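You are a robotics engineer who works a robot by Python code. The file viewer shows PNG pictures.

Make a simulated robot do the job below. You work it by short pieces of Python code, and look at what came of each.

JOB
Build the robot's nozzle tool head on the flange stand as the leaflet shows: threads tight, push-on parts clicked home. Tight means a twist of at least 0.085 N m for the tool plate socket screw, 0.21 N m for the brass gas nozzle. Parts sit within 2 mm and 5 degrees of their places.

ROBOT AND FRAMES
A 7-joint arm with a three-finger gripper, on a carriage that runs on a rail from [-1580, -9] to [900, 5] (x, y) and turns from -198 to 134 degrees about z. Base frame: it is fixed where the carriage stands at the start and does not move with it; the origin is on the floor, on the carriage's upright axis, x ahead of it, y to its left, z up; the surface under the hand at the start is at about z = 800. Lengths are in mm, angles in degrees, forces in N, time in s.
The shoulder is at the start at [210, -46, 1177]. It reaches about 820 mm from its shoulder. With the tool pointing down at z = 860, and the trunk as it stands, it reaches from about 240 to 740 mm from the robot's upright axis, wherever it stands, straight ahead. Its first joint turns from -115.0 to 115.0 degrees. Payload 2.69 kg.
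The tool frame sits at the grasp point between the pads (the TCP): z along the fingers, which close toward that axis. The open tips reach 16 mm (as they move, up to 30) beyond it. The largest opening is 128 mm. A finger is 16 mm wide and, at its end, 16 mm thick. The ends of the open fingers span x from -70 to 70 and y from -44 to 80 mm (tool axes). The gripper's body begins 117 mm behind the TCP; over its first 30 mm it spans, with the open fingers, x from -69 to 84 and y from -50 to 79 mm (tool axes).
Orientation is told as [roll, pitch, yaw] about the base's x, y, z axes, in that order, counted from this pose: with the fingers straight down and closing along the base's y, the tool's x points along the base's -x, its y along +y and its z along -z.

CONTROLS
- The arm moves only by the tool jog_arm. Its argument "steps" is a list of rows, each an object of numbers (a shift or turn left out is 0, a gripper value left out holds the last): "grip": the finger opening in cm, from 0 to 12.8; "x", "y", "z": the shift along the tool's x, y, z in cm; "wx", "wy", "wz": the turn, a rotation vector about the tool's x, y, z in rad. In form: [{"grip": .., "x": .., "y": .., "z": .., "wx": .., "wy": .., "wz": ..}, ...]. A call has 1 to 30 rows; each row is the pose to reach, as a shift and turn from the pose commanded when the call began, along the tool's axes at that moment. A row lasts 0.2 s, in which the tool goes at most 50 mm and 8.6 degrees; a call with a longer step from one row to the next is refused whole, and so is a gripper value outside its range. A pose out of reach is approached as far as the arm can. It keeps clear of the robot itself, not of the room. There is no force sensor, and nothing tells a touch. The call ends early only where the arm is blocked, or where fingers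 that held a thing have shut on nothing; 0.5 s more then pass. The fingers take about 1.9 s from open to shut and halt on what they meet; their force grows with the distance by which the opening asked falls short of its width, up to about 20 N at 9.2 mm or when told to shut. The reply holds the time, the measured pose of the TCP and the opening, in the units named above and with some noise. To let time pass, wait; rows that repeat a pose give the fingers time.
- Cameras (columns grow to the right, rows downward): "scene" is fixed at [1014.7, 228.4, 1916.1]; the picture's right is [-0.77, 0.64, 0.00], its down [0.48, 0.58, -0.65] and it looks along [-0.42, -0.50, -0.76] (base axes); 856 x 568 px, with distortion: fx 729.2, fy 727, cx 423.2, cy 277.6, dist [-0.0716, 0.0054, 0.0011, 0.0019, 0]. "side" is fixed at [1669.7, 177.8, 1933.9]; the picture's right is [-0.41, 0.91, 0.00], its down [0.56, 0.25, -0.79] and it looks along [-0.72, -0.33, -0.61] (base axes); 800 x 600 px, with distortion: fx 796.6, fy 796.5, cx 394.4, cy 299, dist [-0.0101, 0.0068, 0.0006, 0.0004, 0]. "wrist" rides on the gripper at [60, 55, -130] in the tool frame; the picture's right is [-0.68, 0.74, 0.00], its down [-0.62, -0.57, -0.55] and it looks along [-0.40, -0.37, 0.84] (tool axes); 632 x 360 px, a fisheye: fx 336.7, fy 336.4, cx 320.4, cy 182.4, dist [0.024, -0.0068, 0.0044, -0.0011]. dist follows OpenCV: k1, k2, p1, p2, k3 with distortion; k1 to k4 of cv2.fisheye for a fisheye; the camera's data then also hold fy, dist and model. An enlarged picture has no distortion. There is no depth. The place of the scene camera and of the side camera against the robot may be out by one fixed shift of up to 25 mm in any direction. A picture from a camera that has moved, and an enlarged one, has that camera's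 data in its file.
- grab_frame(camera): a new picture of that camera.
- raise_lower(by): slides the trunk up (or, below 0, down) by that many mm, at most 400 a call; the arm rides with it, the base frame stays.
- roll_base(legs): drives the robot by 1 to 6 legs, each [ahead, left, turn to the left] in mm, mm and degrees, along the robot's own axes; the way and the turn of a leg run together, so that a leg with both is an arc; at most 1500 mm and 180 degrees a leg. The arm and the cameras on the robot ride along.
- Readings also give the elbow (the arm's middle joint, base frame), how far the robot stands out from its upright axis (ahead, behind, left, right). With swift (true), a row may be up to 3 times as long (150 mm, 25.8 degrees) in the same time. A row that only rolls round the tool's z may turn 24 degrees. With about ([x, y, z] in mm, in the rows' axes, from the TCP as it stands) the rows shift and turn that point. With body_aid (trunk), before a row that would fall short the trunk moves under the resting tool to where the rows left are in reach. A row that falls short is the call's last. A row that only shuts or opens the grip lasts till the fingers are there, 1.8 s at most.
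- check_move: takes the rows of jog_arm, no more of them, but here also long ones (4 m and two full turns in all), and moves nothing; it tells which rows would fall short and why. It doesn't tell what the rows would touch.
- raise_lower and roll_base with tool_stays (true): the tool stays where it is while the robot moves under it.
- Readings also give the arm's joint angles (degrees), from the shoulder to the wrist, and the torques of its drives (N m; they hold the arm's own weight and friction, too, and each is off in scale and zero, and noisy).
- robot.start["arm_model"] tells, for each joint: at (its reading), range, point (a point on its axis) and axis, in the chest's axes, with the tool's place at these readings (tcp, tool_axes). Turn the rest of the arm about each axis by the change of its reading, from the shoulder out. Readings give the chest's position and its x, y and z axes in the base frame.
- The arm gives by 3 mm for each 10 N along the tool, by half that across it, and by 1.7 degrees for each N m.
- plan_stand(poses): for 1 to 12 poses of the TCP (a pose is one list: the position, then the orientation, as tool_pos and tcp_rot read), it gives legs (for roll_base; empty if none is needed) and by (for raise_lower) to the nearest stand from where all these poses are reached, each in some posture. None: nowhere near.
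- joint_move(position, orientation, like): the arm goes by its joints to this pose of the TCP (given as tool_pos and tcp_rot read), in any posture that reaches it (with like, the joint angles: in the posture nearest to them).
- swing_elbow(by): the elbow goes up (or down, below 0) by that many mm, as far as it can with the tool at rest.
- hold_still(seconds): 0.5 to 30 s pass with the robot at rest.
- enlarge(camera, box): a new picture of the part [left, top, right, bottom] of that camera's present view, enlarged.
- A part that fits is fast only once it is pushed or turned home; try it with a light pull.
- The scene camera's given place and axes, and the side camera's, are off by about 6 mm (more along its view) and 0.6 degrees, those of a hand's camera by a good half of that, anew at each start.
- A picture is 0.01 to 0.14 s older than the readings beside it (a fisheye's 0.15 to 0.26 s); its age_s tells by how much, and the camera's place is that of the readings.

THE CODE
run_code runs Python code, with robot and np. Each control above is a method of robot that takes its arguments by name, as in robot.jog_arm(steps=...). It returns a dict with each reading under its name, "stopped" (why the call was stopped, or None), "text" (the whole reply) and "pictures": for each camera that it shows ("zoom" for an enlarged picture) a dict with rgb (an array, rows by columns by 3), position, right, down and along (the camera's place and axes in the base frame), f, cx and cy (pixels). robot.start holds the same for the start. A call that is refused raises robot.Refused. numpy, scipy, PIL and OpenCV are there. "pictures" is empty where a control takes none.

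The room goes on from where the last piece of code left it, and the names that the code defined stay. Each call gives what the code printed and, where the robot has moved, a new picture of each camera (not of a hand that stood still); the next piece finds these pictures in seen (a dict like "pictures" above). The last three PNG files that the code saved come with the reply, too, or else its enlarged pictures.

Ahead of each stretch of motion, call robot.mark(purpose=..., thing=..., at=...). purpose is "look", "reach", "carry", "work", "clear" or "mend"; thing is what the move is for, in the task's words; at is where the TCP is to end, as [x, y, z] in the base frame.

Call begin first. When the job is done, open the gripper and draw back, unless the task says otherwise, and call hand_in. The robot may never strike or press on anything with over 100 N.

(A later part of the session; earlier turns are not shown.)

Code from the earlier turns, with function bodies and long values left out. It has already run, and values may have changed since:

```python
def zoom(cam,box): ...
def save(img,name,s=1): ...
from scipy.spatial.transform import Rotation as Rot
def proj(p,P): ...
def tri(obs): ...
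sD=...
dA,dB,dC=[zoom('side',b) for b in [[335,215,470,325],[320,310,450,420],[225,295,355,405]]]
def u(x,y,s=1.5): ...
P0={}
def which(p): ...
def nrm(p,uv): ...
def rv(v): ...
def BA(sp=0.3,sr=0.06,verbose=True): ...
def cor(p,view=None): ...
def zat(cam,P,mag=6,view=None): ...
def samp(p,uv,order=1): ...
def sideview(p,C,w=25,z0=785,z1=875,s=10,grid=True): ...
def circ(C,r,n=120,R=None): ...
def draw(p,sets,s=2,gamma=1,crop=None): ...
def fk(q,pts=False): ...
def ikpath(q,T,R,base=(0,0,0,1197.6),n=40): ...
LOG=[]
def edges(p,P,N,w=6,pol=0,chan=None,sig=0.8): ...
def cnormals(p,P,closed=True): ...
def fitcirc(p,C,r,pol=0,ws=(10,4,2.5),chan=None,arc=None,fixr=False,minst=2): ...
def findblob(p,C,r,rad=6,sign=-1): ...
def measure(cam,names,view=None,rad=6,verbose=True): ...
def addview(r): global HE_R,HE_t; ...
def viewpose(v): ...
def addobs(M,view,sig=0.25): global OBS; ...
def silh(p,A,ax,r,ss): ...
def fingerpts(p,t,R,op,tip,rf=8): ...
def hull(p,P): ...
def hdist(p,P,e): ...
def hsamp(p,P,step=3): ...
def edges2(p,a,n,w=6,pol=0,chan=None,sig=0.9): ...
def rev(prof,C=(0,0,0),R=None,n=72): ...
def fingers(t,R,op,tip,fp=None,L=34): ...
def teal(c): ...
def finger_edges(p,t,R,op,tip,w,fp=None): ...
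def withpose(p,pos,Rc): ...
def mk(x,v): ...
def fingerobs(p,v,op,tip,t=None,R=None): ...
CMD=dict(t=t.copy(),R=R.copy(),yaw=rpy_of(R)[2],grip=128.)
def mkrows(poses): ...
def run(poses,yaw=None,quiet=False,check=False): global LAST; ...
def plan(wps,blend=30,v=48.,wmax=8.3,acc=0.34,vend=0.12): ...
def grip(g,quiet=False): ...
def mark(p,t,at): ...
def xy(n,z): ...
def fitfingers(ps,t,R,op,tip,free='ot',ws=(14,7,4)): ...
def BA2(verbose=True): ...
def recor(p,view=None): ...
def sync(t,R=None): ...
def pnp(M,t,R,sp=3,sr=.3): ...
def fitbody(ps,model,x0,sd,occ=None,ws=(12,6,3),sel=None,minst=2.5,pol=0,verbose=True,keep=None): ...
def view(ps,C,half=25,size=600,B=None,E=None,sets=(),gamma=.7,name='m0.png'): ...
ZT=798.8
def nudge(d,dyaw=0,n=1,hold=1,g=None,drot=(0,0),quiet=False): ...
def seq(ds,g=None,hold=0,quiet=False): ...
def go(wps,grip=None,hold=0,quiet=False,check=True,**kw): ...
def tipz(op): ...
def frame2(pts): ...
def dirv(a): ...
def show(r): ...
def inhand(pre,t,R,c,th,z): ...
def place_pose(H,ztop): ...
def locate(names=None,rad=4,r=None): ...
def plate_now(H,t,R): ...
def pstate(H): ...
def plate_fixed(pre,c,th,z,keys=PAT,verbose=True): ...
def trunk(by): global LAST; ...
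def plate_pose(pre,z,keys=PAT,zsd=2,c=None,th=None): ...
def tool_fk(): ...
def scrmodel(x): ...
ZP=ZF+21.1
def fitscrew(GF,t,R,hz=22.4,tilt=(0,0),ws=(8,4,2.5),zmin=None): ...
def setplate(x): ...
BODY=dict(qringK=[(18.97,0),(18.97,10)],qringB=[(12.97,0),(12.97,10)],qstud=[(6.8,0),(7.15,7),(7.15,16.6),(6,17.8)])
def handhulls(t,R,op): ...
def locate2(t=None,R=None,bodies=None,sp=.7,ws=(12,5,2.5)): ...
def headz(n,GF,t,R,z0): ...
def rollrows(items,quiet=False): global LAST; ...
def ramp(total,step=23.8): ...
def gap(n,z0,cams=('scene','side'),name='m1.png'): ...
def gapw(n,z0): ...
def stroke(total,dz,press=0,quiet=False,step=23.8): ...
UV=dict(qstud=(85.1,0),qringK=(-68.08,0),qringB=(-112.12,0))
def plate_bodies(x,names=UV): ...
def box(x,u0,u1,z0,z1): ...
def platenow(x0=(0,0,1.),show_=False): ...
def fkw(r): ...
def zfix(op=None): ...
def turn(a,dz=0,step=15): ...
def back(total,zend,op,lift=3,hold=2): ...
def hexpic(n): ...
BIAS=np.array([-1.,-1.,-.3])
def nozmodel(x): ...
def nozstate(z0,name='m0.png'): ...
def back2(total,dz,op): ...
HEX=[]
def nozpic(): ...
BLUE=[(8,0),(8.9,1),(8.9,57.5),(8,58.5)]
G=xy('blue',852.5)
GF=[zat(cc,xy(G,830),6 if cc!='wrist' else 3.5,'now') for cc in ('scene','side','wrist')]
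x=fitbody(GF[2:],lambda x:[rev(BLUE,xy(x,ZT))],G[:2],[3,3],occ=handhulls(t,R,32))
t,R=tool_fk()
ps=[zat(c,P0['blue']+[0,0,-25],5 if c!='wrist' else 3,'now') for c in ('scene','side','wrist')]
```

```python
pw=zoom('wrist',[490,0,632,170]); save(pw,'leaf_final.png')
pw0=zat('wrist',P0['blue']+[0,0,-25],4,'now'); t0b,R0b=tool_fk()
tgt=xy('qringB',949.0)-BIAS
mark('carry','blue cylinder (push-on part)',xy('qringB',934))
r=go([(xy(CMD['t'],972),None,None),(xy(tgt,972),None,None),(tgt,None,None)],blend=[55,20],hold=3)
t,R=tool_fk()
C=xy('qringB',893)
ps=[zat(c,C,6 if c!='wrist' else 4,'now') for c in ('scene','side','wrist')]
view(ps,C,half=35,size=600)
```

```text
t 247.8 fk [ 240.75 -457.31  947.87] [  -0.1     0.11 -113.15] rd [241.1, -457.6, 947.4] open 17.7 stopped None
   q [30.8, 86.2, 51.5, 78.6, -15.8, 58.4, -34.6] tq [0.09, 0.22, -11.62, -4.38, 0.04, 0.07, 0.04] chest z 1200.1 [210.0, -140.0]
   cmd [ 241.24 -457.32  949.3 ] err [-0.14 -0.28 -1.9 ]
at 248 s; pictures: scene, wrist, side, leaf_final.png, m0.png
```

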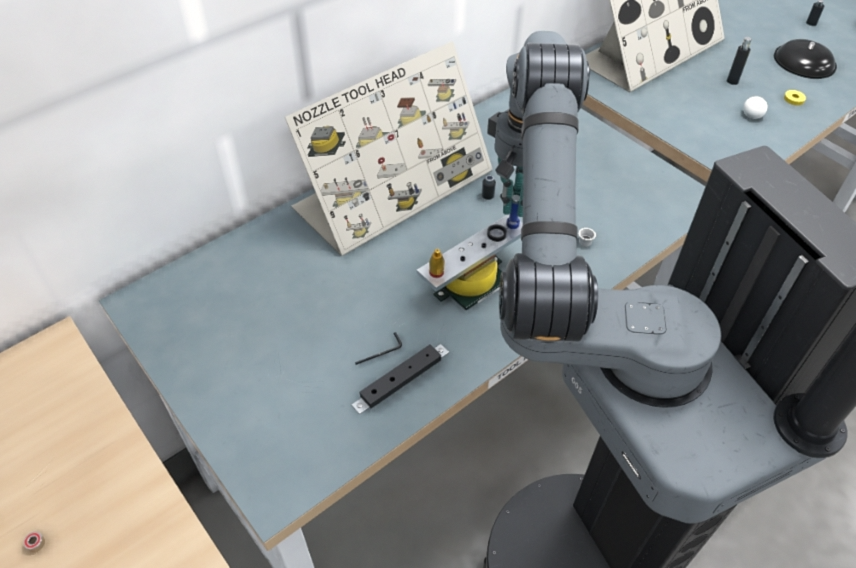

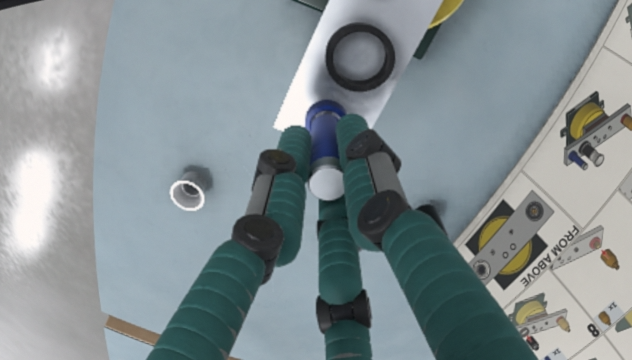

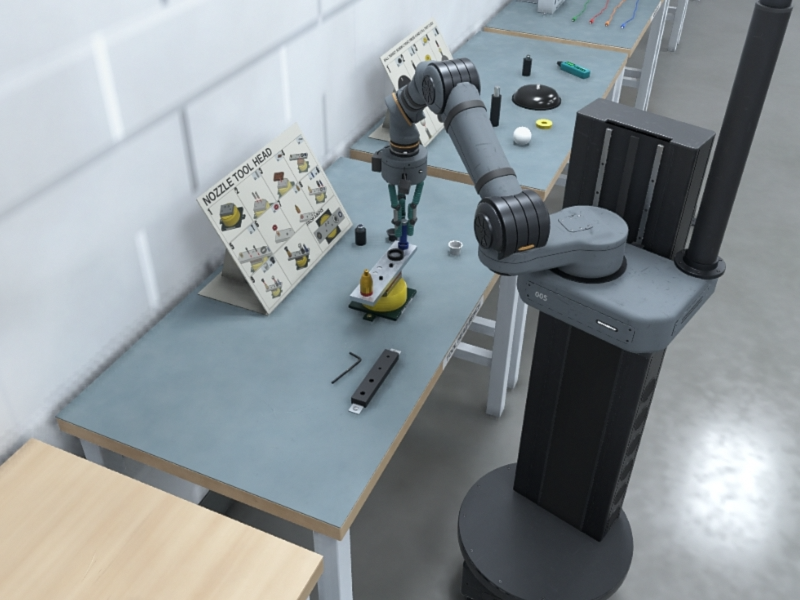

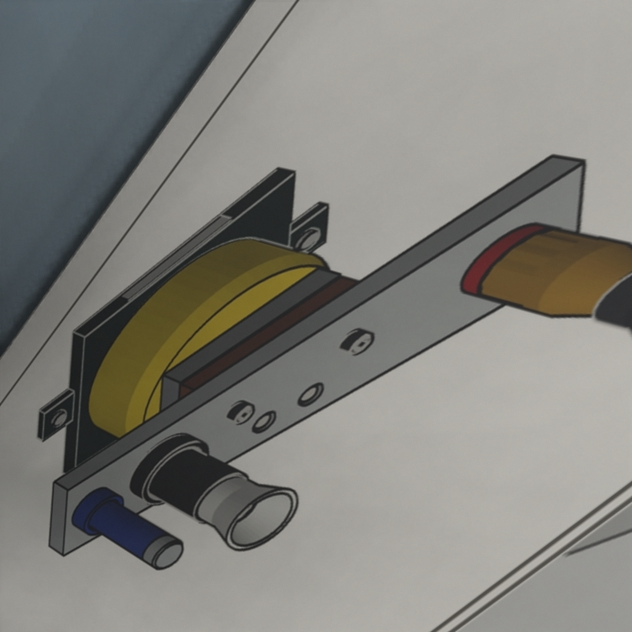

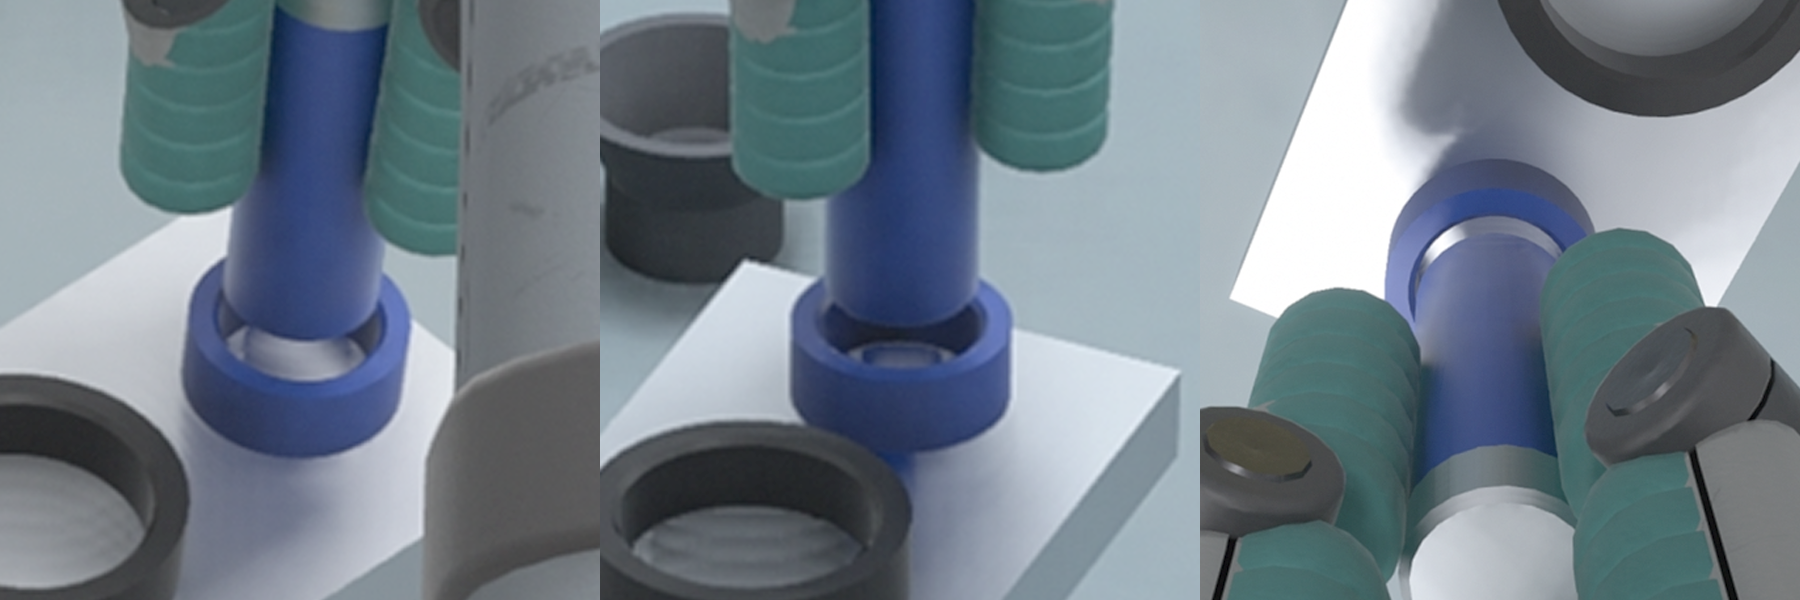

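```python
t,R=tool_fk()
op=LAST['opening']
def bluemodel(x): return [rev(BLUE,x[:3],rv([x[3],x[4],0]))]
ps2=ps[:2]
ARM=lambda p: handhulls(t,R,op)[:0]
FH=fingers(t,R,op,tipz(op),L=75)
def front(p,H,C): 
    d=np.array(C)-p['position']; d[2]=0; d/=np.linalg.norm(d)
    return [Q for Q in H if (Q.mean(0)-C)@d<9]
x=fitbody(ps2,bluemodel,np.r_[t[:2],t[2]-53.5,0,0],[2,2,2,.3,.3],occ=lambda p:front(p,FH,t),ws=(8,4,3),sel=lambda p,a,n,j:a[:,1]>proj(p,t-[0,0,25])[0][1])
print('off',x[:2]-P0['qringB'][:2],'above ring',x[2]-890.3)
Bb=fitbody.B; Eb=fitbody.E
xr=fitbody(ps2,lambda x:[rev(BODY['qringB'],[x[0],x[1],ZP])],P0['qringB'][:2],[2,2],occ=Bb,ws=(8,4,3))
print('rel',x[:2]-xr)
view(ps,C,half=22,size=600,B=Bb+fitbody.B,E=Eb)
t2,R2=locate2()
```

```text
fit [ 241.28 -457.71  894.85    1.93   -2.56] d [ 0.54 -0.4   0.48  1.93 -2.56] med 0.051 [('scene', 66), ('side', 73)]
off [1.04 0.61] above ring 4.5543193951632475
fit [ 240.26 -458.07] d [0.02 0.25] med 0.052 [('scene', 127), ('side', 91)]
rel [1.02 0.36]
loc [ 241.4  -457.77  947.64] [  -0.13    0.1  -113.02] d [ 0.65 -0.46 -0.23  0.    0.03  0.13] med 0.018 [('qringK', 241), ('qringB', 58)]
at 248 s; pictures: m0.png
```

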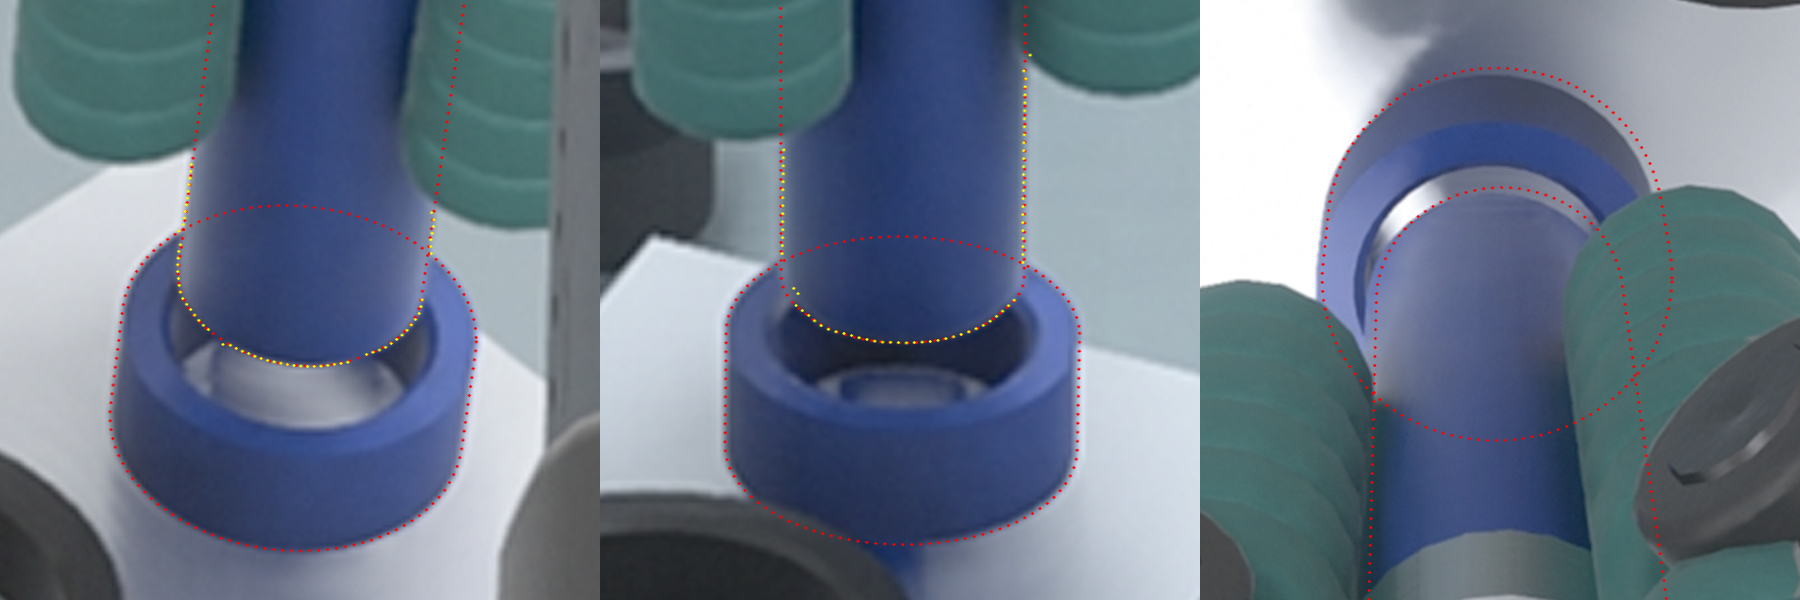

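```python
mark('work','blue cylinder (push-on part)',xy('qringB',933))
r=seq([(-.5,-.25,-1.5),(-.6,-.3,-4),(-.6,-.3,-7),(-.6,-.3,-10),(-.6,-.3,-13),(-.6,-.3,-15.5),(-.6,-.3,-17.5),(-.6,-.3,-18.5)],hold=3)
def bluestate():
    global ps
    t,R=locate2(bodies=['qringK']); op=LAST['opening']
    C=xy('qringB',912)
    ps=[zat(c,C,6 if c!='wrist' else 4,'now') for c in ('scene','side','wrist')]
    return t,R
t,R=bluestate()
view(ps,xy('qringB',912),half=40,size=600,B=bluemodel([*P0['qringB'][:2],ZP,0,0]))
```

```text
t 250.1 fk [ 239.45 -459.12  932.12] [  -0.12   -0.07 -113.1 ] rd [239.7, -458.5, 932.7] open 17.7 stopped None
   q [30.7, 86.3, 53.6, 78.2, -15.1, 56.2, -34.0] tq [-0.3, -0.15, -9.14, -3.31, 0.22, -0.13, 0.08] chest z 1198.3 [210.0, -140.0]
   cmd [ 240.64 -457.62  930.8 ] err [-0.94 -0.88  1.9 ]
loc [ 240.46 -458.11  932.58] [  -0.12   -0.06 -113.1 ] d [ 1.01  1.01  0.46  0.01 -0.    0.  ] med 0.016 [('qringK', 260)]
at 250 s; pictures: scene, wrist, side, m0.png
```

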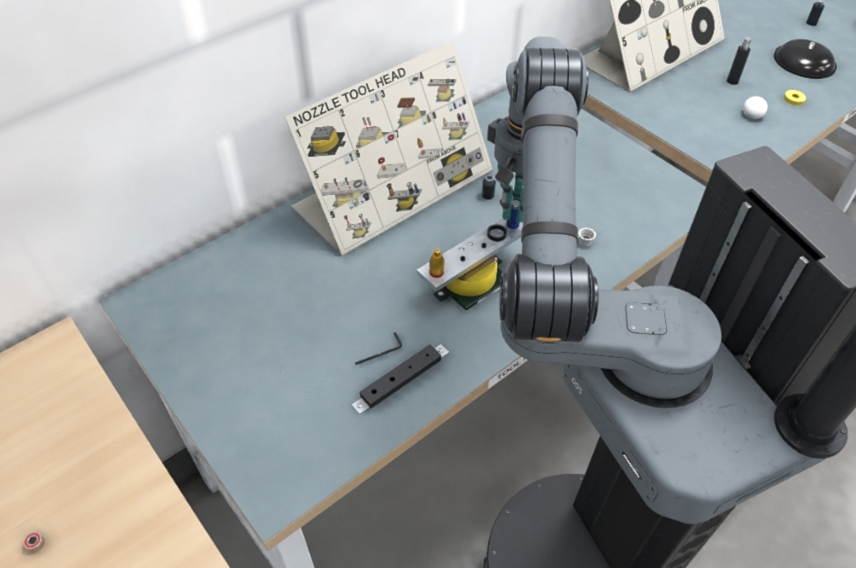

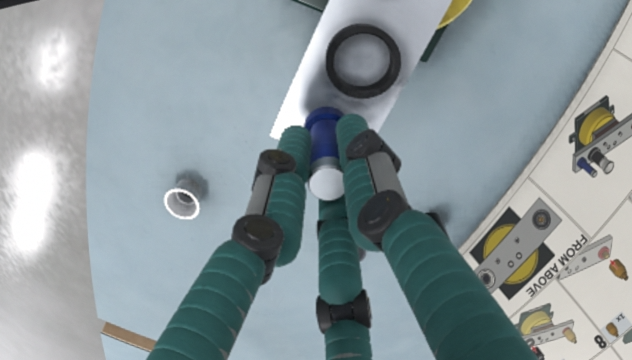

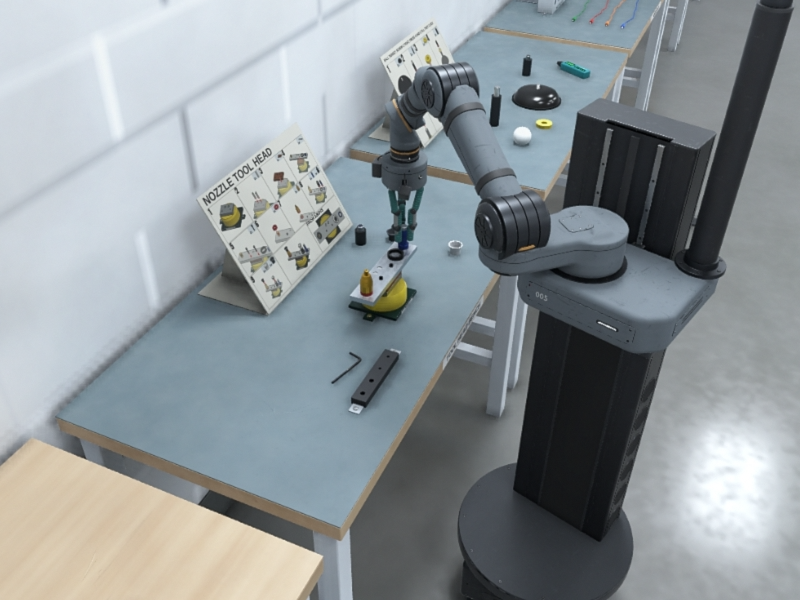

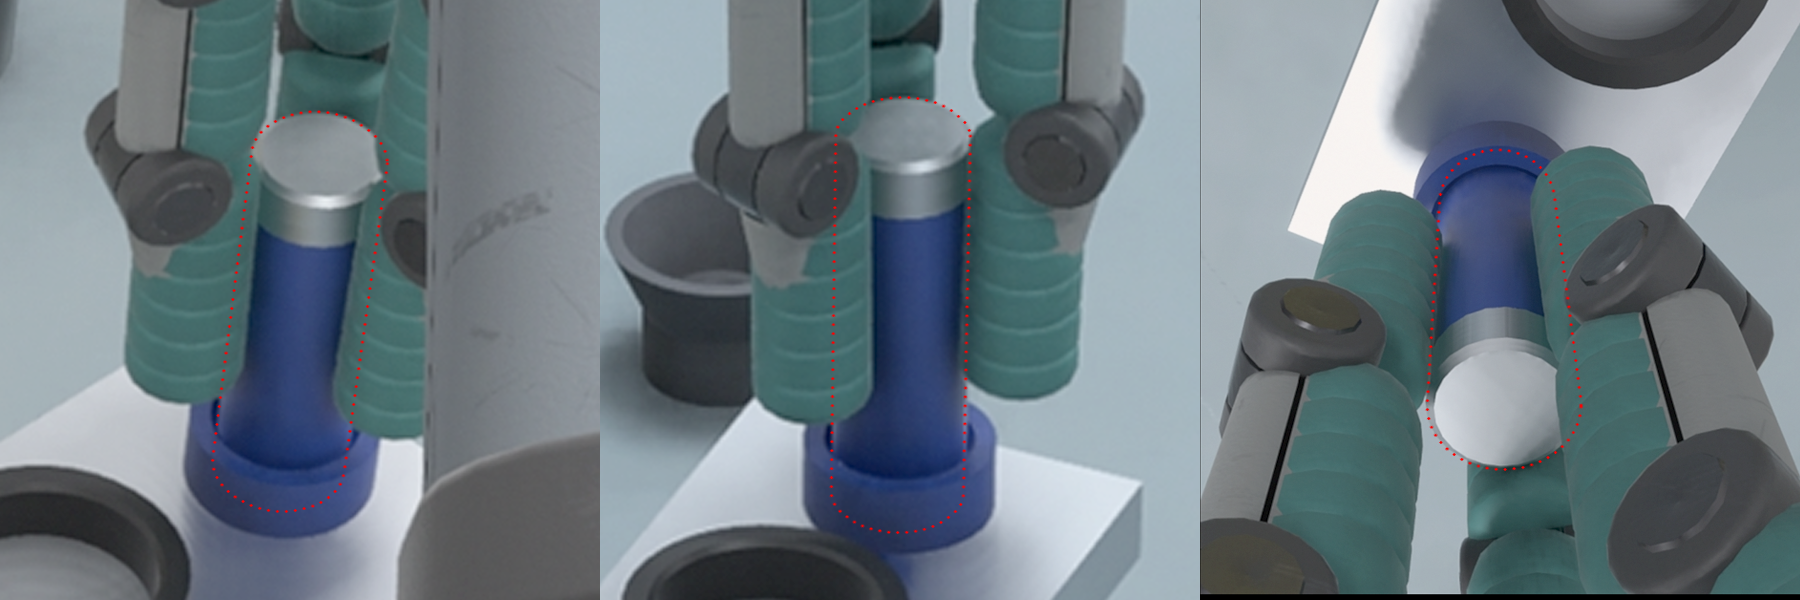

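```python
def jac(r):
    q=np.array(r['joint angles'],float); Rb=np.array(r['chest axes']).T; T0,R0=fk(q); J=np.zeros((6,7))
    for i in range(7):
        d=np.zeros(7); d[i]=.01; T,R=fk(q+d); J[:3,i]=Rb@(T-T0)/1000/np.radians(.01); J[3:,i]=Rb@Rot.from_matrix(R@R0.T).as_rotvec()/np.radians(.01)
    return J
def force(r,r0):
    dt=np.array(r['joint torques'])-r0['joint torques']; J=jac(r)
    w=np.linalg.lstsq(J.T,dt,rcond=None)[0]; print('force by tool',w[:3],'moment',w[3:]); return w
rfree=LOG[-2]; force(LAST,rfree)
pa=zoom('wrist',[290,130,360,215])
r=seq([(0,0,-2),(0,0,-4),(0,0,-6),(0,0,-7)],hold=2); force(r,rfree)
t,R=bluestate()
pb=zoom('wrist',[290,130,360,215])
save(np.hstack([pa['rgb'],pb['rgb']]),'m1.png')
view(ps,xy('qringB',912),half=40,size=600,B=bluemodel([*P0['qringB'][:2],ZP,0,0]))
```

```text
force by tool [ 0.99 -0.1  -6.19] moment [-0.31  0.31 -0.03]
t 251.4 fk [ 239.54 -459.51  932.8 ] [  -0.06   -0.13 -113.12] rd [239.7, -458.5, 932.6] open 17.7 stopped None
   q [30.7, 86.3, 53.7, 78.2, -15.0, 56.1, -34.0] tq [0.48, 0.36, -5.38, -1.65, -0.08, -0.61, 0.05] chest z 1199.8 [210.0, -140.0]
   cmd [ 240.64 -457.62  923.8 ] err [-0.94 -0.88  8.8 ]
force by tool [ -0.15   0.98 -15.41] moment [-0.59  0.5   0.03]
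loc [ 240.39 -458.08  932.75] [  -0.07   -0.13 -113.11] d [ 0.85  1.44 -0.05  0.01  0.    0.  ] med 0.016 [('qringK', 261)]
at 251 s; pictures: scene, wrist, side, m1.png, m0.png
```

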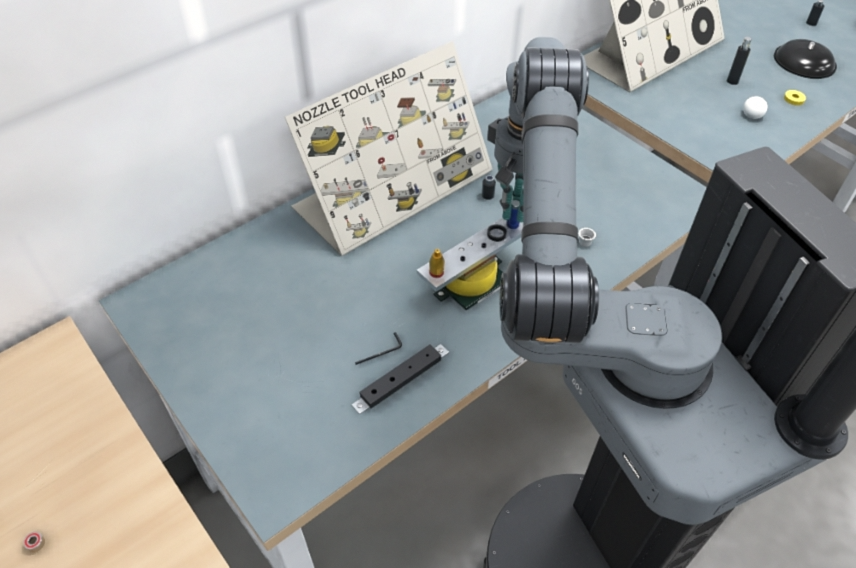

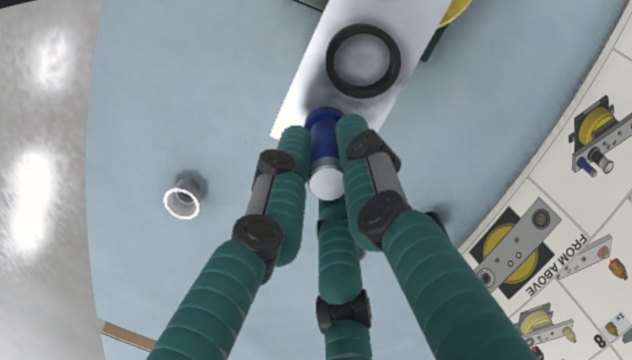

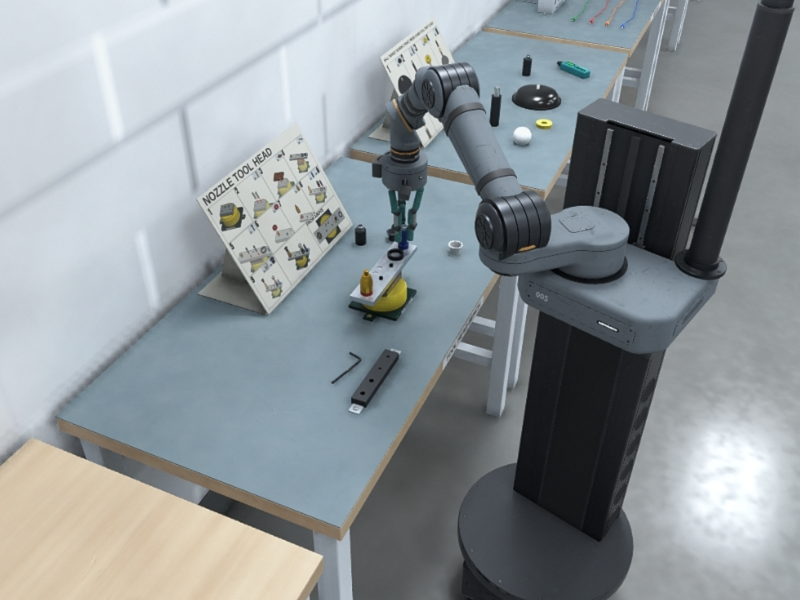

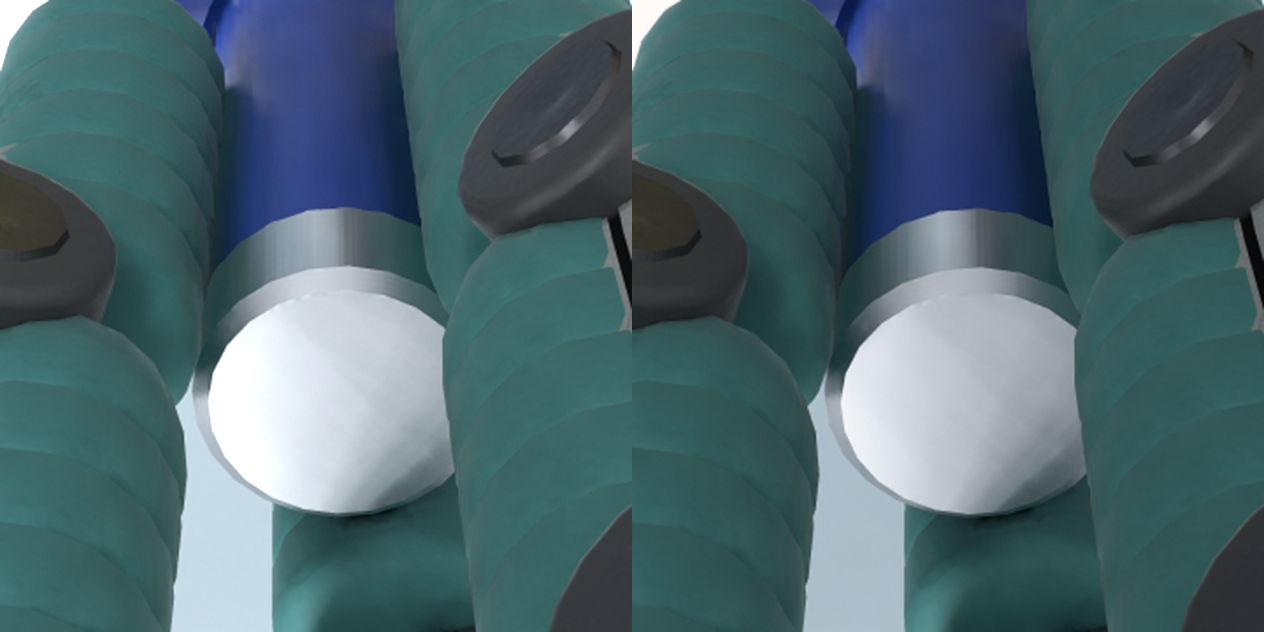

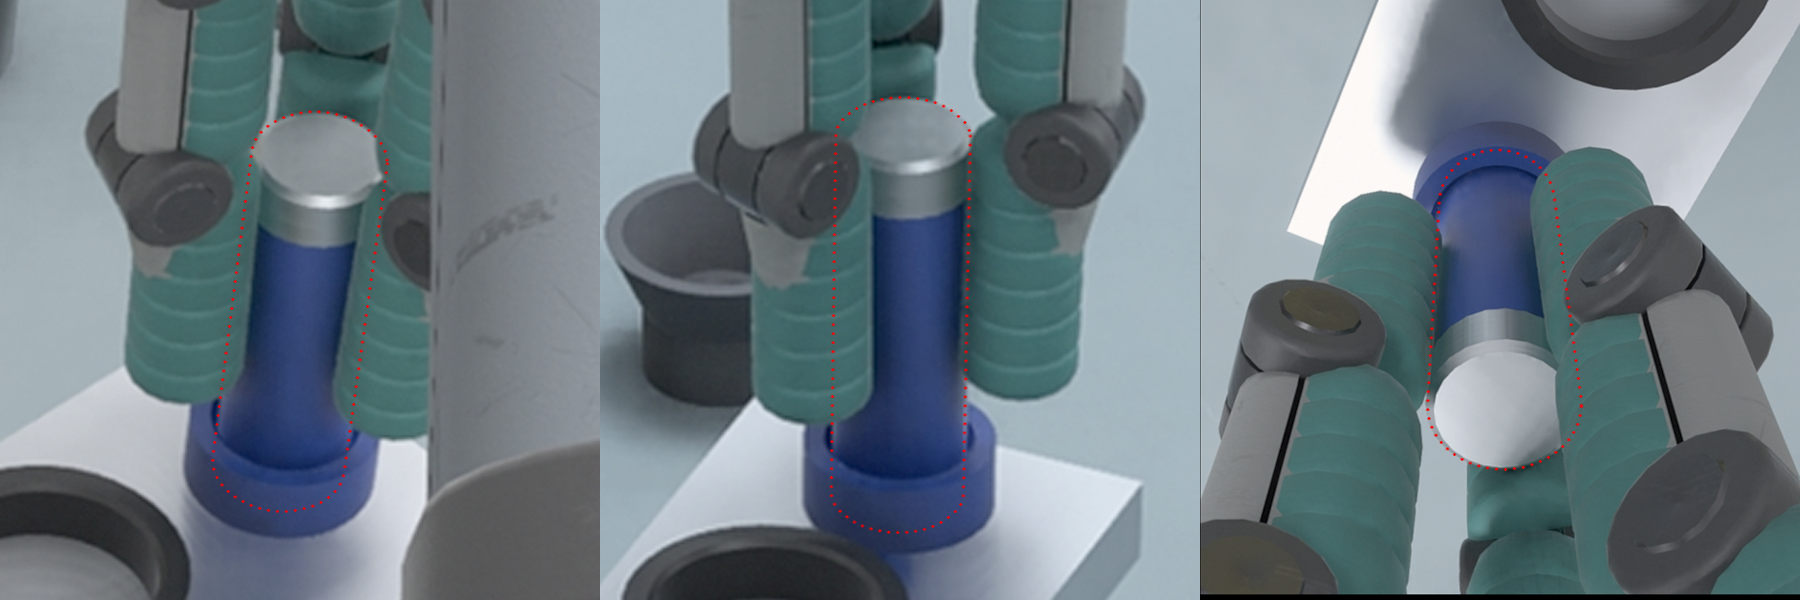

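```python
J=jac(LAST); np.set_printoptions(precision=3,suppress=True); print(J)
dt=np.array(LAST['joint torques'])-rfree['joint torques']; print(dt, dt/J[2])
print(np.array(LOG[-2]['joint torques'])-rfree['joint torques'])
print(robot.start['arm_model'])
print(LAST['text'])
np.set_printoptions(precision=2,suppress=True)
```

```text
[[-0.445 -0.332  0.18   0.275  0.154  0.204  0.   ]
 [ 0.193  0.302  0.197  0.303 -0.14   0.132  0.   ]
 [-0.    -0.    -0.45  -0.198 -0.    -0.001 -0.   ]
 [-0.001 -0.001  0.74   0.74  -0.501  0.469 -0.002]
 [-0.002 -0.002 -0.672 -0.672 -0.552 -0.728 -0.002]
 [-1.    -1.     0.001  0.001 -0.667 -0.5   -1.   ]]
[ 0.39  0.14  6.24  2.73 -0.12 -0.68  0.01] [-13615.335   -486.736    -13.875    -13.805   1434.125   1176.671 -53464.562]
[-0.39 -0.37  2.48  1.07  0.18 -0.2   0.04]
{'at': [16.91, 81.79, 8.76, 117.11, -17.14, 63.29, -115.87], 'range': [[-112.0, 112.0], [-135.0, 135.0], [-18.0, 155.0], [2.0, 147.0], [-164.0, 164.0], [-164.0, 164.0], [-172.0, 172.0]], 'point': [[60.0, 0.0, -100.0], [210.2, -45.7, -20.0], [210.2, -45.7, 0.0], [198.4, -123.2, 278.5], [186.1, -203.3, 263.3], [166.7, -330.2, 170.4], [166.7, -330.3, 100.4]], 'axis': [[0.0, 0.0, -1.0], [0.0, 0.0, -1.0], [0.9885, -0.1512, 0.0], [0.9885, -0.1512, 0.0], [-0.1225, -0.801, -0.5859], [0.7793, -0.378, -0.4998], [-0.0003, -0.0016, -1.0]], 'slides': [False, False, False, False, False, False, False], 'tcp': [166.6, -330.7, -109.6], 'tool_axes': [[-1.0, -0.0008, 0.0003], [-0.0008, 1.0, -0.0016], [-0.0003, -0.0016, -1.0]]}
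time: 251.4
tool_pos: [239.7, -458.5, 932.6]
tcp_rot: [-0.1, -0.1, -113.1]
opening: 17.7
joint angles: [30.7, 86.3, 53.7, 78.2, -15.0, 56.1, -34.0]
joint torques: [0.48, 0.36, -5.38, -1.65, -0.08, -0.61, 0.05]
elbow: [369.7, -314.2, 1341.1]
joints allow a turn about the tool's z of: [210.0, -140.0]
trunk travel left (down, up): [-815.0, 175.0]
robot x, y, heading: [374.8, 2.6, -15.4]
stands out: [740.0, 2119.0, 315.0, 698.0]
chest position: [375.2, 3.8, 1199.8]
chest axes: [[0.9648, -0.263, -0.0002], [0.263, 0.9648, -0.0018], [0.0007, 0.0017, 1.0]]
at 251 s; pictures: none, as the robot has not moved
```

```python
for i,r in enumerate(LOG):
    print(i,r['time'],r['tool_pos'],r['tcp_rot'][2],r['opening'],r['joint torques'])
```

```text
-457.0, 912.2] -90.3 65.7 [0.22, 0.12, -10.39, -3.9, -0.04, 0.14, 0.02]
21 39.4 [357.1, -459.8, 910.1] -90.3 65.7 [0.16, 0.08, -10.17, -3.48, 0.02, 0.08, 0.03]
22 40.9 [355.9, -459.4, 907.8] -90.3 65.7 [0.14, 0.39, -10.67, -3.28, -0.01, 0.03, 0.04]
23 42.4 [358.0, -459.8, 890.6] -90.3 65.7 [0.14, 0.0, -10.69, -3.83, 0.0, 0.0, 0.05]
24 43.3 [359.0, -456.9, 889.9] -89.8 65.7 [0.0, 0.0, -9.67, -3.51, -0.05, 0.13, 0.03]
25 44.2 [359.8, -457.5, 890.3] -89.8 65.7 [0.32, -0.03, -10.23, -3.19, 0.08, 0.23, 0.04]
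26 45.1 [358.8, -460.3, 891.4] -89.8 65.7 [-0.31, 0.53, -10.44, -3.26, -0.01, 0.04, 0.07]
27 46.0 [358.8, -457.8, 890.0] -89.8 65.7 [0.02, 0.24, -10.11, -3.52, 0.0, 0.11, 0.01]
28 46.9 [358.1, -457.2, 889.5] -89.8 65.7 [0.0, 0.16, -10.3, -3.47, 0.0, 0.05, 0.0]
29 47.8 [358.1, -457.2, 889.5] -89.8 65.7 [-0.02, 0.4, -10.23, -3.63, -0.03, 0.02, 0.02]
30 48.7 [358.1, -457.2, 889.5] -89.8 77.8 [0.17, 0.26, -10.56, -3.12, 0.04, 0.08, 0.02]
31 52.1 [547.2, -583.6, 846.7] -25.2 97.6 [-0.33, 0.33, -11.85, -4.16, 0.04, 0.02, 0.07]
32 54.2 [547.1, -585.2, 827.7] -25.2 80.0 [0.18, 0.23, -12.09, -3.79, 0.35, 0.06, -0.13]
33 60.0 [341.3, -446.8, 912.2] -179.5 79.4 [0.04, 0.14, -11.62, -4.89, 0.07, -0.08, 0.02]
34 60.8 [342.7, -445.8, 904.4] -179.6 79.4 [0.69, -0.36, -11.79, -4.53, 0.02, 0.08, 0.07]
35 61.8 [342.2, -445.5, 899.1] -179.6 79.4 [-0.16, -0.02, -11.83, -4.21, 0.05, 0.05, 0.03]
36 62.7 [342.6, -445.7, 897.5] -179.6 79.4 [-0.04, -0.09, -11.41, -4.44, -0.02, 0.06, 0.01]
37 63.6 [343.1, -446.1, 896.4] -179.6 94.1 [-0.33, 0.2, -10.6, -3.67, -0.04, 0.04, 0.07]
38 67.9 [747.4, -580.3, 850.1] -70.0 26.4 [-0.44, 0.59, -12.91, -4.63, 0.1, -0.02, 0.04]
39 69.3 [746.9, -580.8, 850.0] -70.0 9.6 [-0.24, 0.56, -12.66, -5.02, 0.03, 0.08, 0.05]
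40 73.4 [323.7, -449.6, 932.5] 29.8 9.0 [0.03, 0.21, -8.55, -3.17, -0.04, 0.12, 0.06]
41 74.7 [324.7, -452.2, 925.4] 29.8 9.0 [0.03, 0.48, -8.75, -2.84, 0.11, 0.01, -0.02]
42 75.9 [324.3, -451.6, 915.2] 29.8 15.3 [-0.35, 0.09, -8.96, -3.14, -0.07, 0.19, 0.03]
43 76.8 [324.5, -450.6, 910.9] 29.8 15.3 [-0.16, 0.05, -8.68, -2.92, 0.03, 0.06, 0.02]
44 80.9 [325.2, -450.4, 909.7] 60.0 9.4 [-0.14, 0.31, -10.96, -4.01, -0.04, -0.25, 0.06]
45 81.6 [325.0, -450.4, 909.8] 60.0 16.5 [-0.29, 0.32, -10.4, -3.49, -0.03, 0.05, 0.05]
46 87.0 [495.7, -292.4, 849.7] -135.2 25.9 [0.26, -0.06, -8.56, -1.23, -0.13, 0.13, 0.06]
47 88.4 [495.2, -292.7, 849.8] -135.2 9.5 [-0.08, -0.2, -8.18, -1.21, -0.01, 0.08, 0.01]
48 93.7 [378.7, -450.1, 933.9] 29.9 9.5 [0.17, 0.41, -9.7, -3.93, 0.0, 0.01, 0.03]
49 94.8 [378.4, -450.4, 922.8] 29.9 9.5 [-0.3, 0.66, -10.15, -3.57, 0.1, -0.01, 0.07]
50 95.7 [379.6, -449.7, 914.1] 29.8 17.3 [-0.47, 0.24, -10.05, -3.52, -0.07, -0.02, 0.04]
51 96.6 [379.2, -450.8, 911.4] 29.8 17.3 [-0.16, 0.35, -10.12, -3.38, -0.03, 0.04, 0.05]
52 100.7 [379.7, -450.2, 908.8] 59.8 9.7 [0.02, -0.62, -9.17, -2.92, 0.09, 0.47, 0.06]
53 104.6 [378.4, -449.7, 910.4] 30.1 16.8 [-0.32, 0.54, -9.77, -3.69, -0.02, 0.06, 0.05]
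54 108.7 [378.9, -450.6, 908.6] 60.1 9.7 [0.13, 0.33, -11.24, -3.97, -0.09, 0.06, 0.02]
55 112.7 [380.1, -449.9, 909.5] 30.2 16.9 [-0.41, 0.19, -10.13, -3.83, -0.11, 0.08, 0.07]
56 116.8 [379.7, -449.8, 908.4] 59.8 9.4 [-0.25, 0.13, -10.7, -3.58, -0.07, 0.16, 0.05]
57 120.7 [378.8, -450.3, 908.9] -30.0 14.6 [-0.68, 0.29, -10.05, -3.37, -0.03, -0.1, -0.05]
58 124.4 [378.1, -449.8, 908.5] 59.8 9.9 [-0.03, -0.13, -11.78, -4.71, 0.05, 0.05, 0.06]
59 126.7 [378.2, -444.3, 917.3] 60.4 102.6 [0.09, 0.06, -10.85, -4.14, -0.04, 0.07, 0.04]
60 129.1 [378.5, -445.3, 887.9] 60.2 78.7 [0.06, 0.25, -11.25, -4.16, -0.11, 0.21, -0.07]
61 131.7 [378.0, -451.4, 918.9] 59.8 50.0 [0.25, 0.03, -11.34, -4.28, -0.01, 0.03, 0.03]
62 135.4 [380.9, -451.3, 909.0] 30.1 15.9 [-0.13, 0.55, -9.83, -3.35, 0.02, 0.04, 0.05]
63 138.1 [379.0, -450.4, 909.9] -120.1 10.2 [-1.11, 0.46, -11.17, -3.16, 0.37, 0.51, 0.05]
64 139.1 [379.3, -450.1, 910.0] -165.1 9.5 [-0.64, 0.31, -10.41, -3.33, 0.36, 0.56, 0.05]
65 140.0 [379.2, -450.2, 909.9] 150.0 9.5 [-0.66, 0.14, -10.64, -3.93, 0.14, 0.14, 0.12]
66 141.0 [379.1, -450.2, 909.9] 105.1 10.4 [0.43, 0.09, -10.92, -4.3, -0.19, 0.13, 0.09]
67 142.0 [379.2, -450.0, 909.8] 60.0 9.5 [0.23, 0.44, -10.52, -4.19, -0.17, 0.22, 0.08]
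68 144.9 [326.0, -449.9, 922.7] -137.6 15.8 [-0.17, -0.07, -10.79, -4.32, -0.11, 0.14, 0.05]
69 147.4 [325.5, -450.0, 909.5] 29.8 15.8 [-0.13, 0.28, -10.48, -3.26, -0.02, -0.03, 0.11]
70 152.1 [326.6, -450.9, 908.9] 60.0 9.5 [0.31, -0.3, -13.57, -6.25, -0.01, -0.25, -0.02]
71 157.3 [324.0, -450.5, 910.0] 30.0 14.9 [-0.29, 0.15, -10.34, -3.81, 0.0, 0.03, 0.06]
72 161.4 [324.2, -449.3, 908.9] 59.7 9.5 [-0.51, 0.27, -11.49, -4.51, 0.01, -0.07, 0.04]
73 165.7 [325.0, -450.9, 910.4] 30.1 14.7 [-0.43, 0.51, -10.27, -3.66, 0.08, -0.05, 0.03]
74 170.4 [325.7, -450.9, 910.2] 60.1 9.6 [-0.29, -1.03, -13.55, -5.34, 0.46, 0.17, 0.05]
75 175.5 [324.0, -450.7, 909.3] 29.8 15.0 [-0.16, 0.22, -10.34, -3.68, 0.02, 0.0, 0.07]
76 178.3 [324.2, -451.2, 908.9] -150.1 9.4 [0.63, 0.04, -10.83, -4.02, -0.03, 0.18, 0.07]
77 179.5 [324.1, -451.2, 909.1] -169.8 9.9 [-0.12, 0.42, -10.77, -4.33, 0.19, 0.02, 0.09]
78 180.6 [324.1, -451.2, 909.0] -173.7 9.9 [-0.63, 0.2, -10.34, -3.43, 0.24, 0.03, 0.13]
79 181.5 [324.1, -451.2, 909.0] -175.6 9.9 [-0.45, 0.2, -10.03, -3.89, 0.16, 0.11, 0.14]
80 182.5 [325.4, -450.4, 910.0] -176.4 14.7 [0.24, 0.37, -10.23, -3.71, -0.15, 0.0, 0.02]
81 185.4 [219.4, -331.0, 839.8] -110.1 42.0 [-0.41, 0.47, -10.8, -2.97, 0.03, 0.0, 0.08]
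82 186.8 [220.2, -328.7, 830.4] -110.1 26.6 [-0.14, 0.25, -10.89, -2.88, 0.0, 0.08, 0.01]
83 189.9 [436.9, -458.5, 934.5] -50.1 26.6 [-0.07, 0.18, -10.53, -4.04, -0.02, 0.09, 0.06]
84 191.0 [436.6, -456.3, 929.7] -50.1 26.6 [-0.12, -0.34, -10.34, -3.71, -0.05, 0.12, 0.12]
85 192.7 [437.5, -456.3, 911.1] -50.1 26.6 [-0.25, -0.2, -9.44, -3.14, 0.09, 0.17, 0.06]
86 193.6 [437.5, -457.2, 912.2] -50.1 38.8 [0.19, 0.06, -10.7, -3.79, 0.01, 0.12, 0.0]
87 196.3 [204.1, -500.0, 894.4] 11.6 38.8 [-0.31, 0.39, -11.96, -4.18, 0.13, -0.01, 0.06]
88 198.4 [206.3, -499.3, 834.2] 11.6 27.0 [-0.43, 0.2, -11.7, -3.18, 0.12, 0.35, 0.0]
89 201.5 [436.7, -455.8, 935.3] 40.0 27.0 [0.36, 0.2, -10.62, -4.07, 0.05, 0.06, -0.01]
90 202.8 [436.2, -456.4, 927.6] 40.0 27.0 [-0.71, -0.09, -11.06, -4.18, 0.4, -0.13, 0.0]
91 206.6 [436.5, -456.7, 926.9] 69.5 27.0 [-0.91, -0.66, -9.93, -4.51, 0.88, -0.35, 0.1]
92 210.6 [438.8, -455.7, 924.5] 40.2 36.7 [0.04, 0.51, -10.18, -3.7, 0.1, -0.03, -0.06]
93 214.6 [436.2, -457.6, 923.4] 70.0 27.0 [-0.49, -0.39, -9.94, -3.11, 0.09, 0.6, 0.1]
94 218.7 [437.4, -458.3, 923.6] 40.3 37.0 [-0.15, -0.23, -10.3, -3.77, -0.14, 0.13, 0.07]
95 222.7 [436.8, -457.1, 922.9] 69.9 27.4 [-1.38, -0.51, -10.01, -3.33, 0.86, 0.36, 0.06]
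96 226.6 [438.4, -456.6, 922.8] 40.3 36.7 [0.38, 0.07, -10.26, -3.81, 0.01, 0.07, 0.04]
97 230.7 [436.9, -457.1, 921.1] 69.6 27.0 [-1.54, -1.1, -10.29, -3.74, 1.1, 0.34, 0.08]
98 234.7 [439.0, -457.7, 922.4] 40.3 36.6 [0.19, -0.31, -9.43, -3.7, -0.03, 0.14, 0.03]
99 236.9 [436.7, -456.5, 921.4] -65.3 27.3 [-1.8, -0.58, -8.69, -2.77, 0.69, 0.49, 0.06]
100 237.8 [436.7, -456.5, 921.4] -77.2 27.3 [-1.22, -0.36, -9.29, -3.82, 0.49, 0.31, 0.1]
101 238.7 [436.9, -456.6, 921.1] -89.0 27.3 [-1.01, -0.46, -9.11, -3.44, 0.87, 0.58, 0.28]
102 239.5 [437.6, -457.4, 920.9] -100.2 27.3 [-1.29, -0.75, -9.37, -3.3, 0.89, 0.59, 0.35]
103 240.5 [437.4, -457.3, 920.9] -111.9 28.0 [-1.0, -0.21, -10.42, -3.51, 1.27, 0.24, 0.47]
104 241.2 [438.9, -457.4, 920.1] -113.0 36.5 [-0.36, 0.3, -11.13, -3.85, 0.09, 0.08, -0.02]
105 244.3 [241.7, -606.2, 852.4] -113.0 32.4 [-0.37, 0.27, -13.1, -4.71, 0.09, 0.06, 0.04]
106 245.3 [240.9, -606.0, 851.5] -113.1 17.7 [-0.08, 0.2, -13.02, -5.01, 0.05, 0.05, 0.02]
107 247.8 [241.1, -457.6, 947.4] -113.0 17.7 [0.09, 0.22, -11.62, -4.38, 0.04, 0.07, 0.04]
108 250.1 [239.7, -458.5, 932.7] -113.1 17.7 [-0.3, -0.15, -9.14, -3.31, 0.22, -0.13, 0.08]
109 251.4 [239.7, -458.5, 932.6] -113.1 17.7 [0.48, 0.36, -5.38, -1.65, -0.08, -0.61, 0.05]
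at 251 s; pictures: none, as the robot has not moved
```

```python
for i,r in enumerate(LOG[:20]): print(i,r['time'],r['tool_pos'],r['tcp_rot'][2],r['opening'],r['joint torques'])
r=seq([(0,0,-3),(0,0,-6),(0,0,-8)],hold=2); force(r,rfree); print((np.array(r['joint torques'])-rfree['joint torques'])[2:4]/jac(r)[2,2:4])
t,R=bluestate()
pb=zoom('wrist',[290,130,360,215])
save(np.hstack([pa['rgb'],pb['rgb']]),'m1.png')
```

```text
0 3.0 [449.1, -360.9, 1088.0] -15.2 128.0 [0.33, 0.34, -6.07, -4.57, 0.06, 0.09, -0.04]
1 5.0 [441.6, -368.9, 874.8] -15.2 29.5 [-0.46, 0.21, -8.94, -2.17, 0.1, 0.03, 0.06]
2 6.2 [439.0, -367.7, 847.3] -14.7 29.5 [-0.06, 0.4, -9.13, -1.84, 0.08, 0.01, 0.04]
3 7.2 [438.9, -367.9, 847.3] -14.7 10.0 [0.1, 0.47, -9.2, -1.96, -0.01, 0.07, -0.02]
4 9.3 [362.6, -472.8, 910.3] -15.2 10.0 [0.49, -0.12, -10.05, -3.6, -0.05, 0.12, 0.04]
5 9.8 [364.5, -472.0, 907.2] -15.2 10.0 [-0.28, 0.55, -10.48, -3.29, 0.1, 0.02, 0.07]
6 11.3 [362.9, -472.2, 896.2] -15.2 10.0 [0.05, 0.53, -10.1, -3.22, 0.03, 0.1, 0.03]
7 12.6 [363.8, -471.5, 893.7] -15.1 10.0 [1.01, 0.79, -8.06, -2.55, -0.37, 0.01, 0.04]
8 13.7 [363.4, -471.0, 896.3] -15.1 10.0 [-0.04, -0.12, -9.88, -2.79, -0.12, 0.42, 0.03]
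9 15.4 [364.0, -471.0, 894.2] -15.2 25.6 [-0.14, -0.01, -10.1, -3.42, -0.04, 0.09, 0.0]
10 18.0 [534.9, -293.4, 851.7] -21.9 25.6 [-0.13, 0.13, -8.03, -0.96, -0.07, -0.01, 0.02]
11 19.4 [539.8, -292.8, 846.6] -21.8 10.1 [0.07, 0.24, -7.95, -0.78, 0.02, 0.07, 0.06]
12 22.6 [340.8, -472.7, 911.4] -21.8 10.1 [-0.03, 0.18, -10.08, -3.68, 0.03, 0.05, 0.04]
13 23.7 [341.2, -470.5, 905.9] -21.8 10.1 [-0.34, 0.11, -10.34, -3.39, -0.03, 0.05, 0.01]
14 25.4 [341.2, -471.1, 893.6] -21.8 10.1 [-0.01, 0.48, -6.53, -1.57, -0.02, 0.11, 0.02]
15 26.5 [341.3, -472.0, 895.3] -21.8 10.1 [-0.79, -0.44, -10.38, -4.12, 0.39, 0.05, 0.13]
16 27.2 [341.9, -472.6, 893.6] -21.8 21.7 [0.02, 0.48, -10.33, -3.32, 0.11, -0.04, 0.02]
17 31.0 [777.4, -361.2, 842.4] 57.8 81.2 [0.36, 0.04, -9.9, -2.68, 0.09, 0.09, 0.0]
18 31.8 [776.9, -362.1, 829.1] 57.8 81.2 [0.26, -0.01, -10.24, -2.72, 0.03, 0.02, 0.08]
19 33.0 [779.5, -360.6, 829.1] 57.8 66.2 [0.04, 0.08, -10.18, -2.61, -0.08, 0.11, 0.02]
t 252.5 fk [ 238.96 -460.12  926.5 ] [  -0.12   -0.27 -112.97] rd [239.7, -456.9, 926.5] open 18.1 stopped None
   q [30.6, 86.4, 54.6, 78.1, -14.7, 55.0, -33.8] tq [0.35, 0.37, -4.11, -1.28, -0.15, -0.76, 0.05] chest z 1199.8 [210.0, -140.0]
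   cmd [ 240.64 -457.62  915.8 ] err [-0.94  0.72 10.7 ]
force by tool [  0.1    1.07 -18.62] moment [-0.72  0.79  0.02]
[-16.66 -15.75]
loc [ 240.37 -458.19  926.35] [  -0.13   -0.27 -112.97] d [ 1.41  1.92 -0.15  0.01  0.    0.  ] med 0.015 [('qringK', 266)]
at 253 s; pictures: scene, wrist, side, m1.png
```

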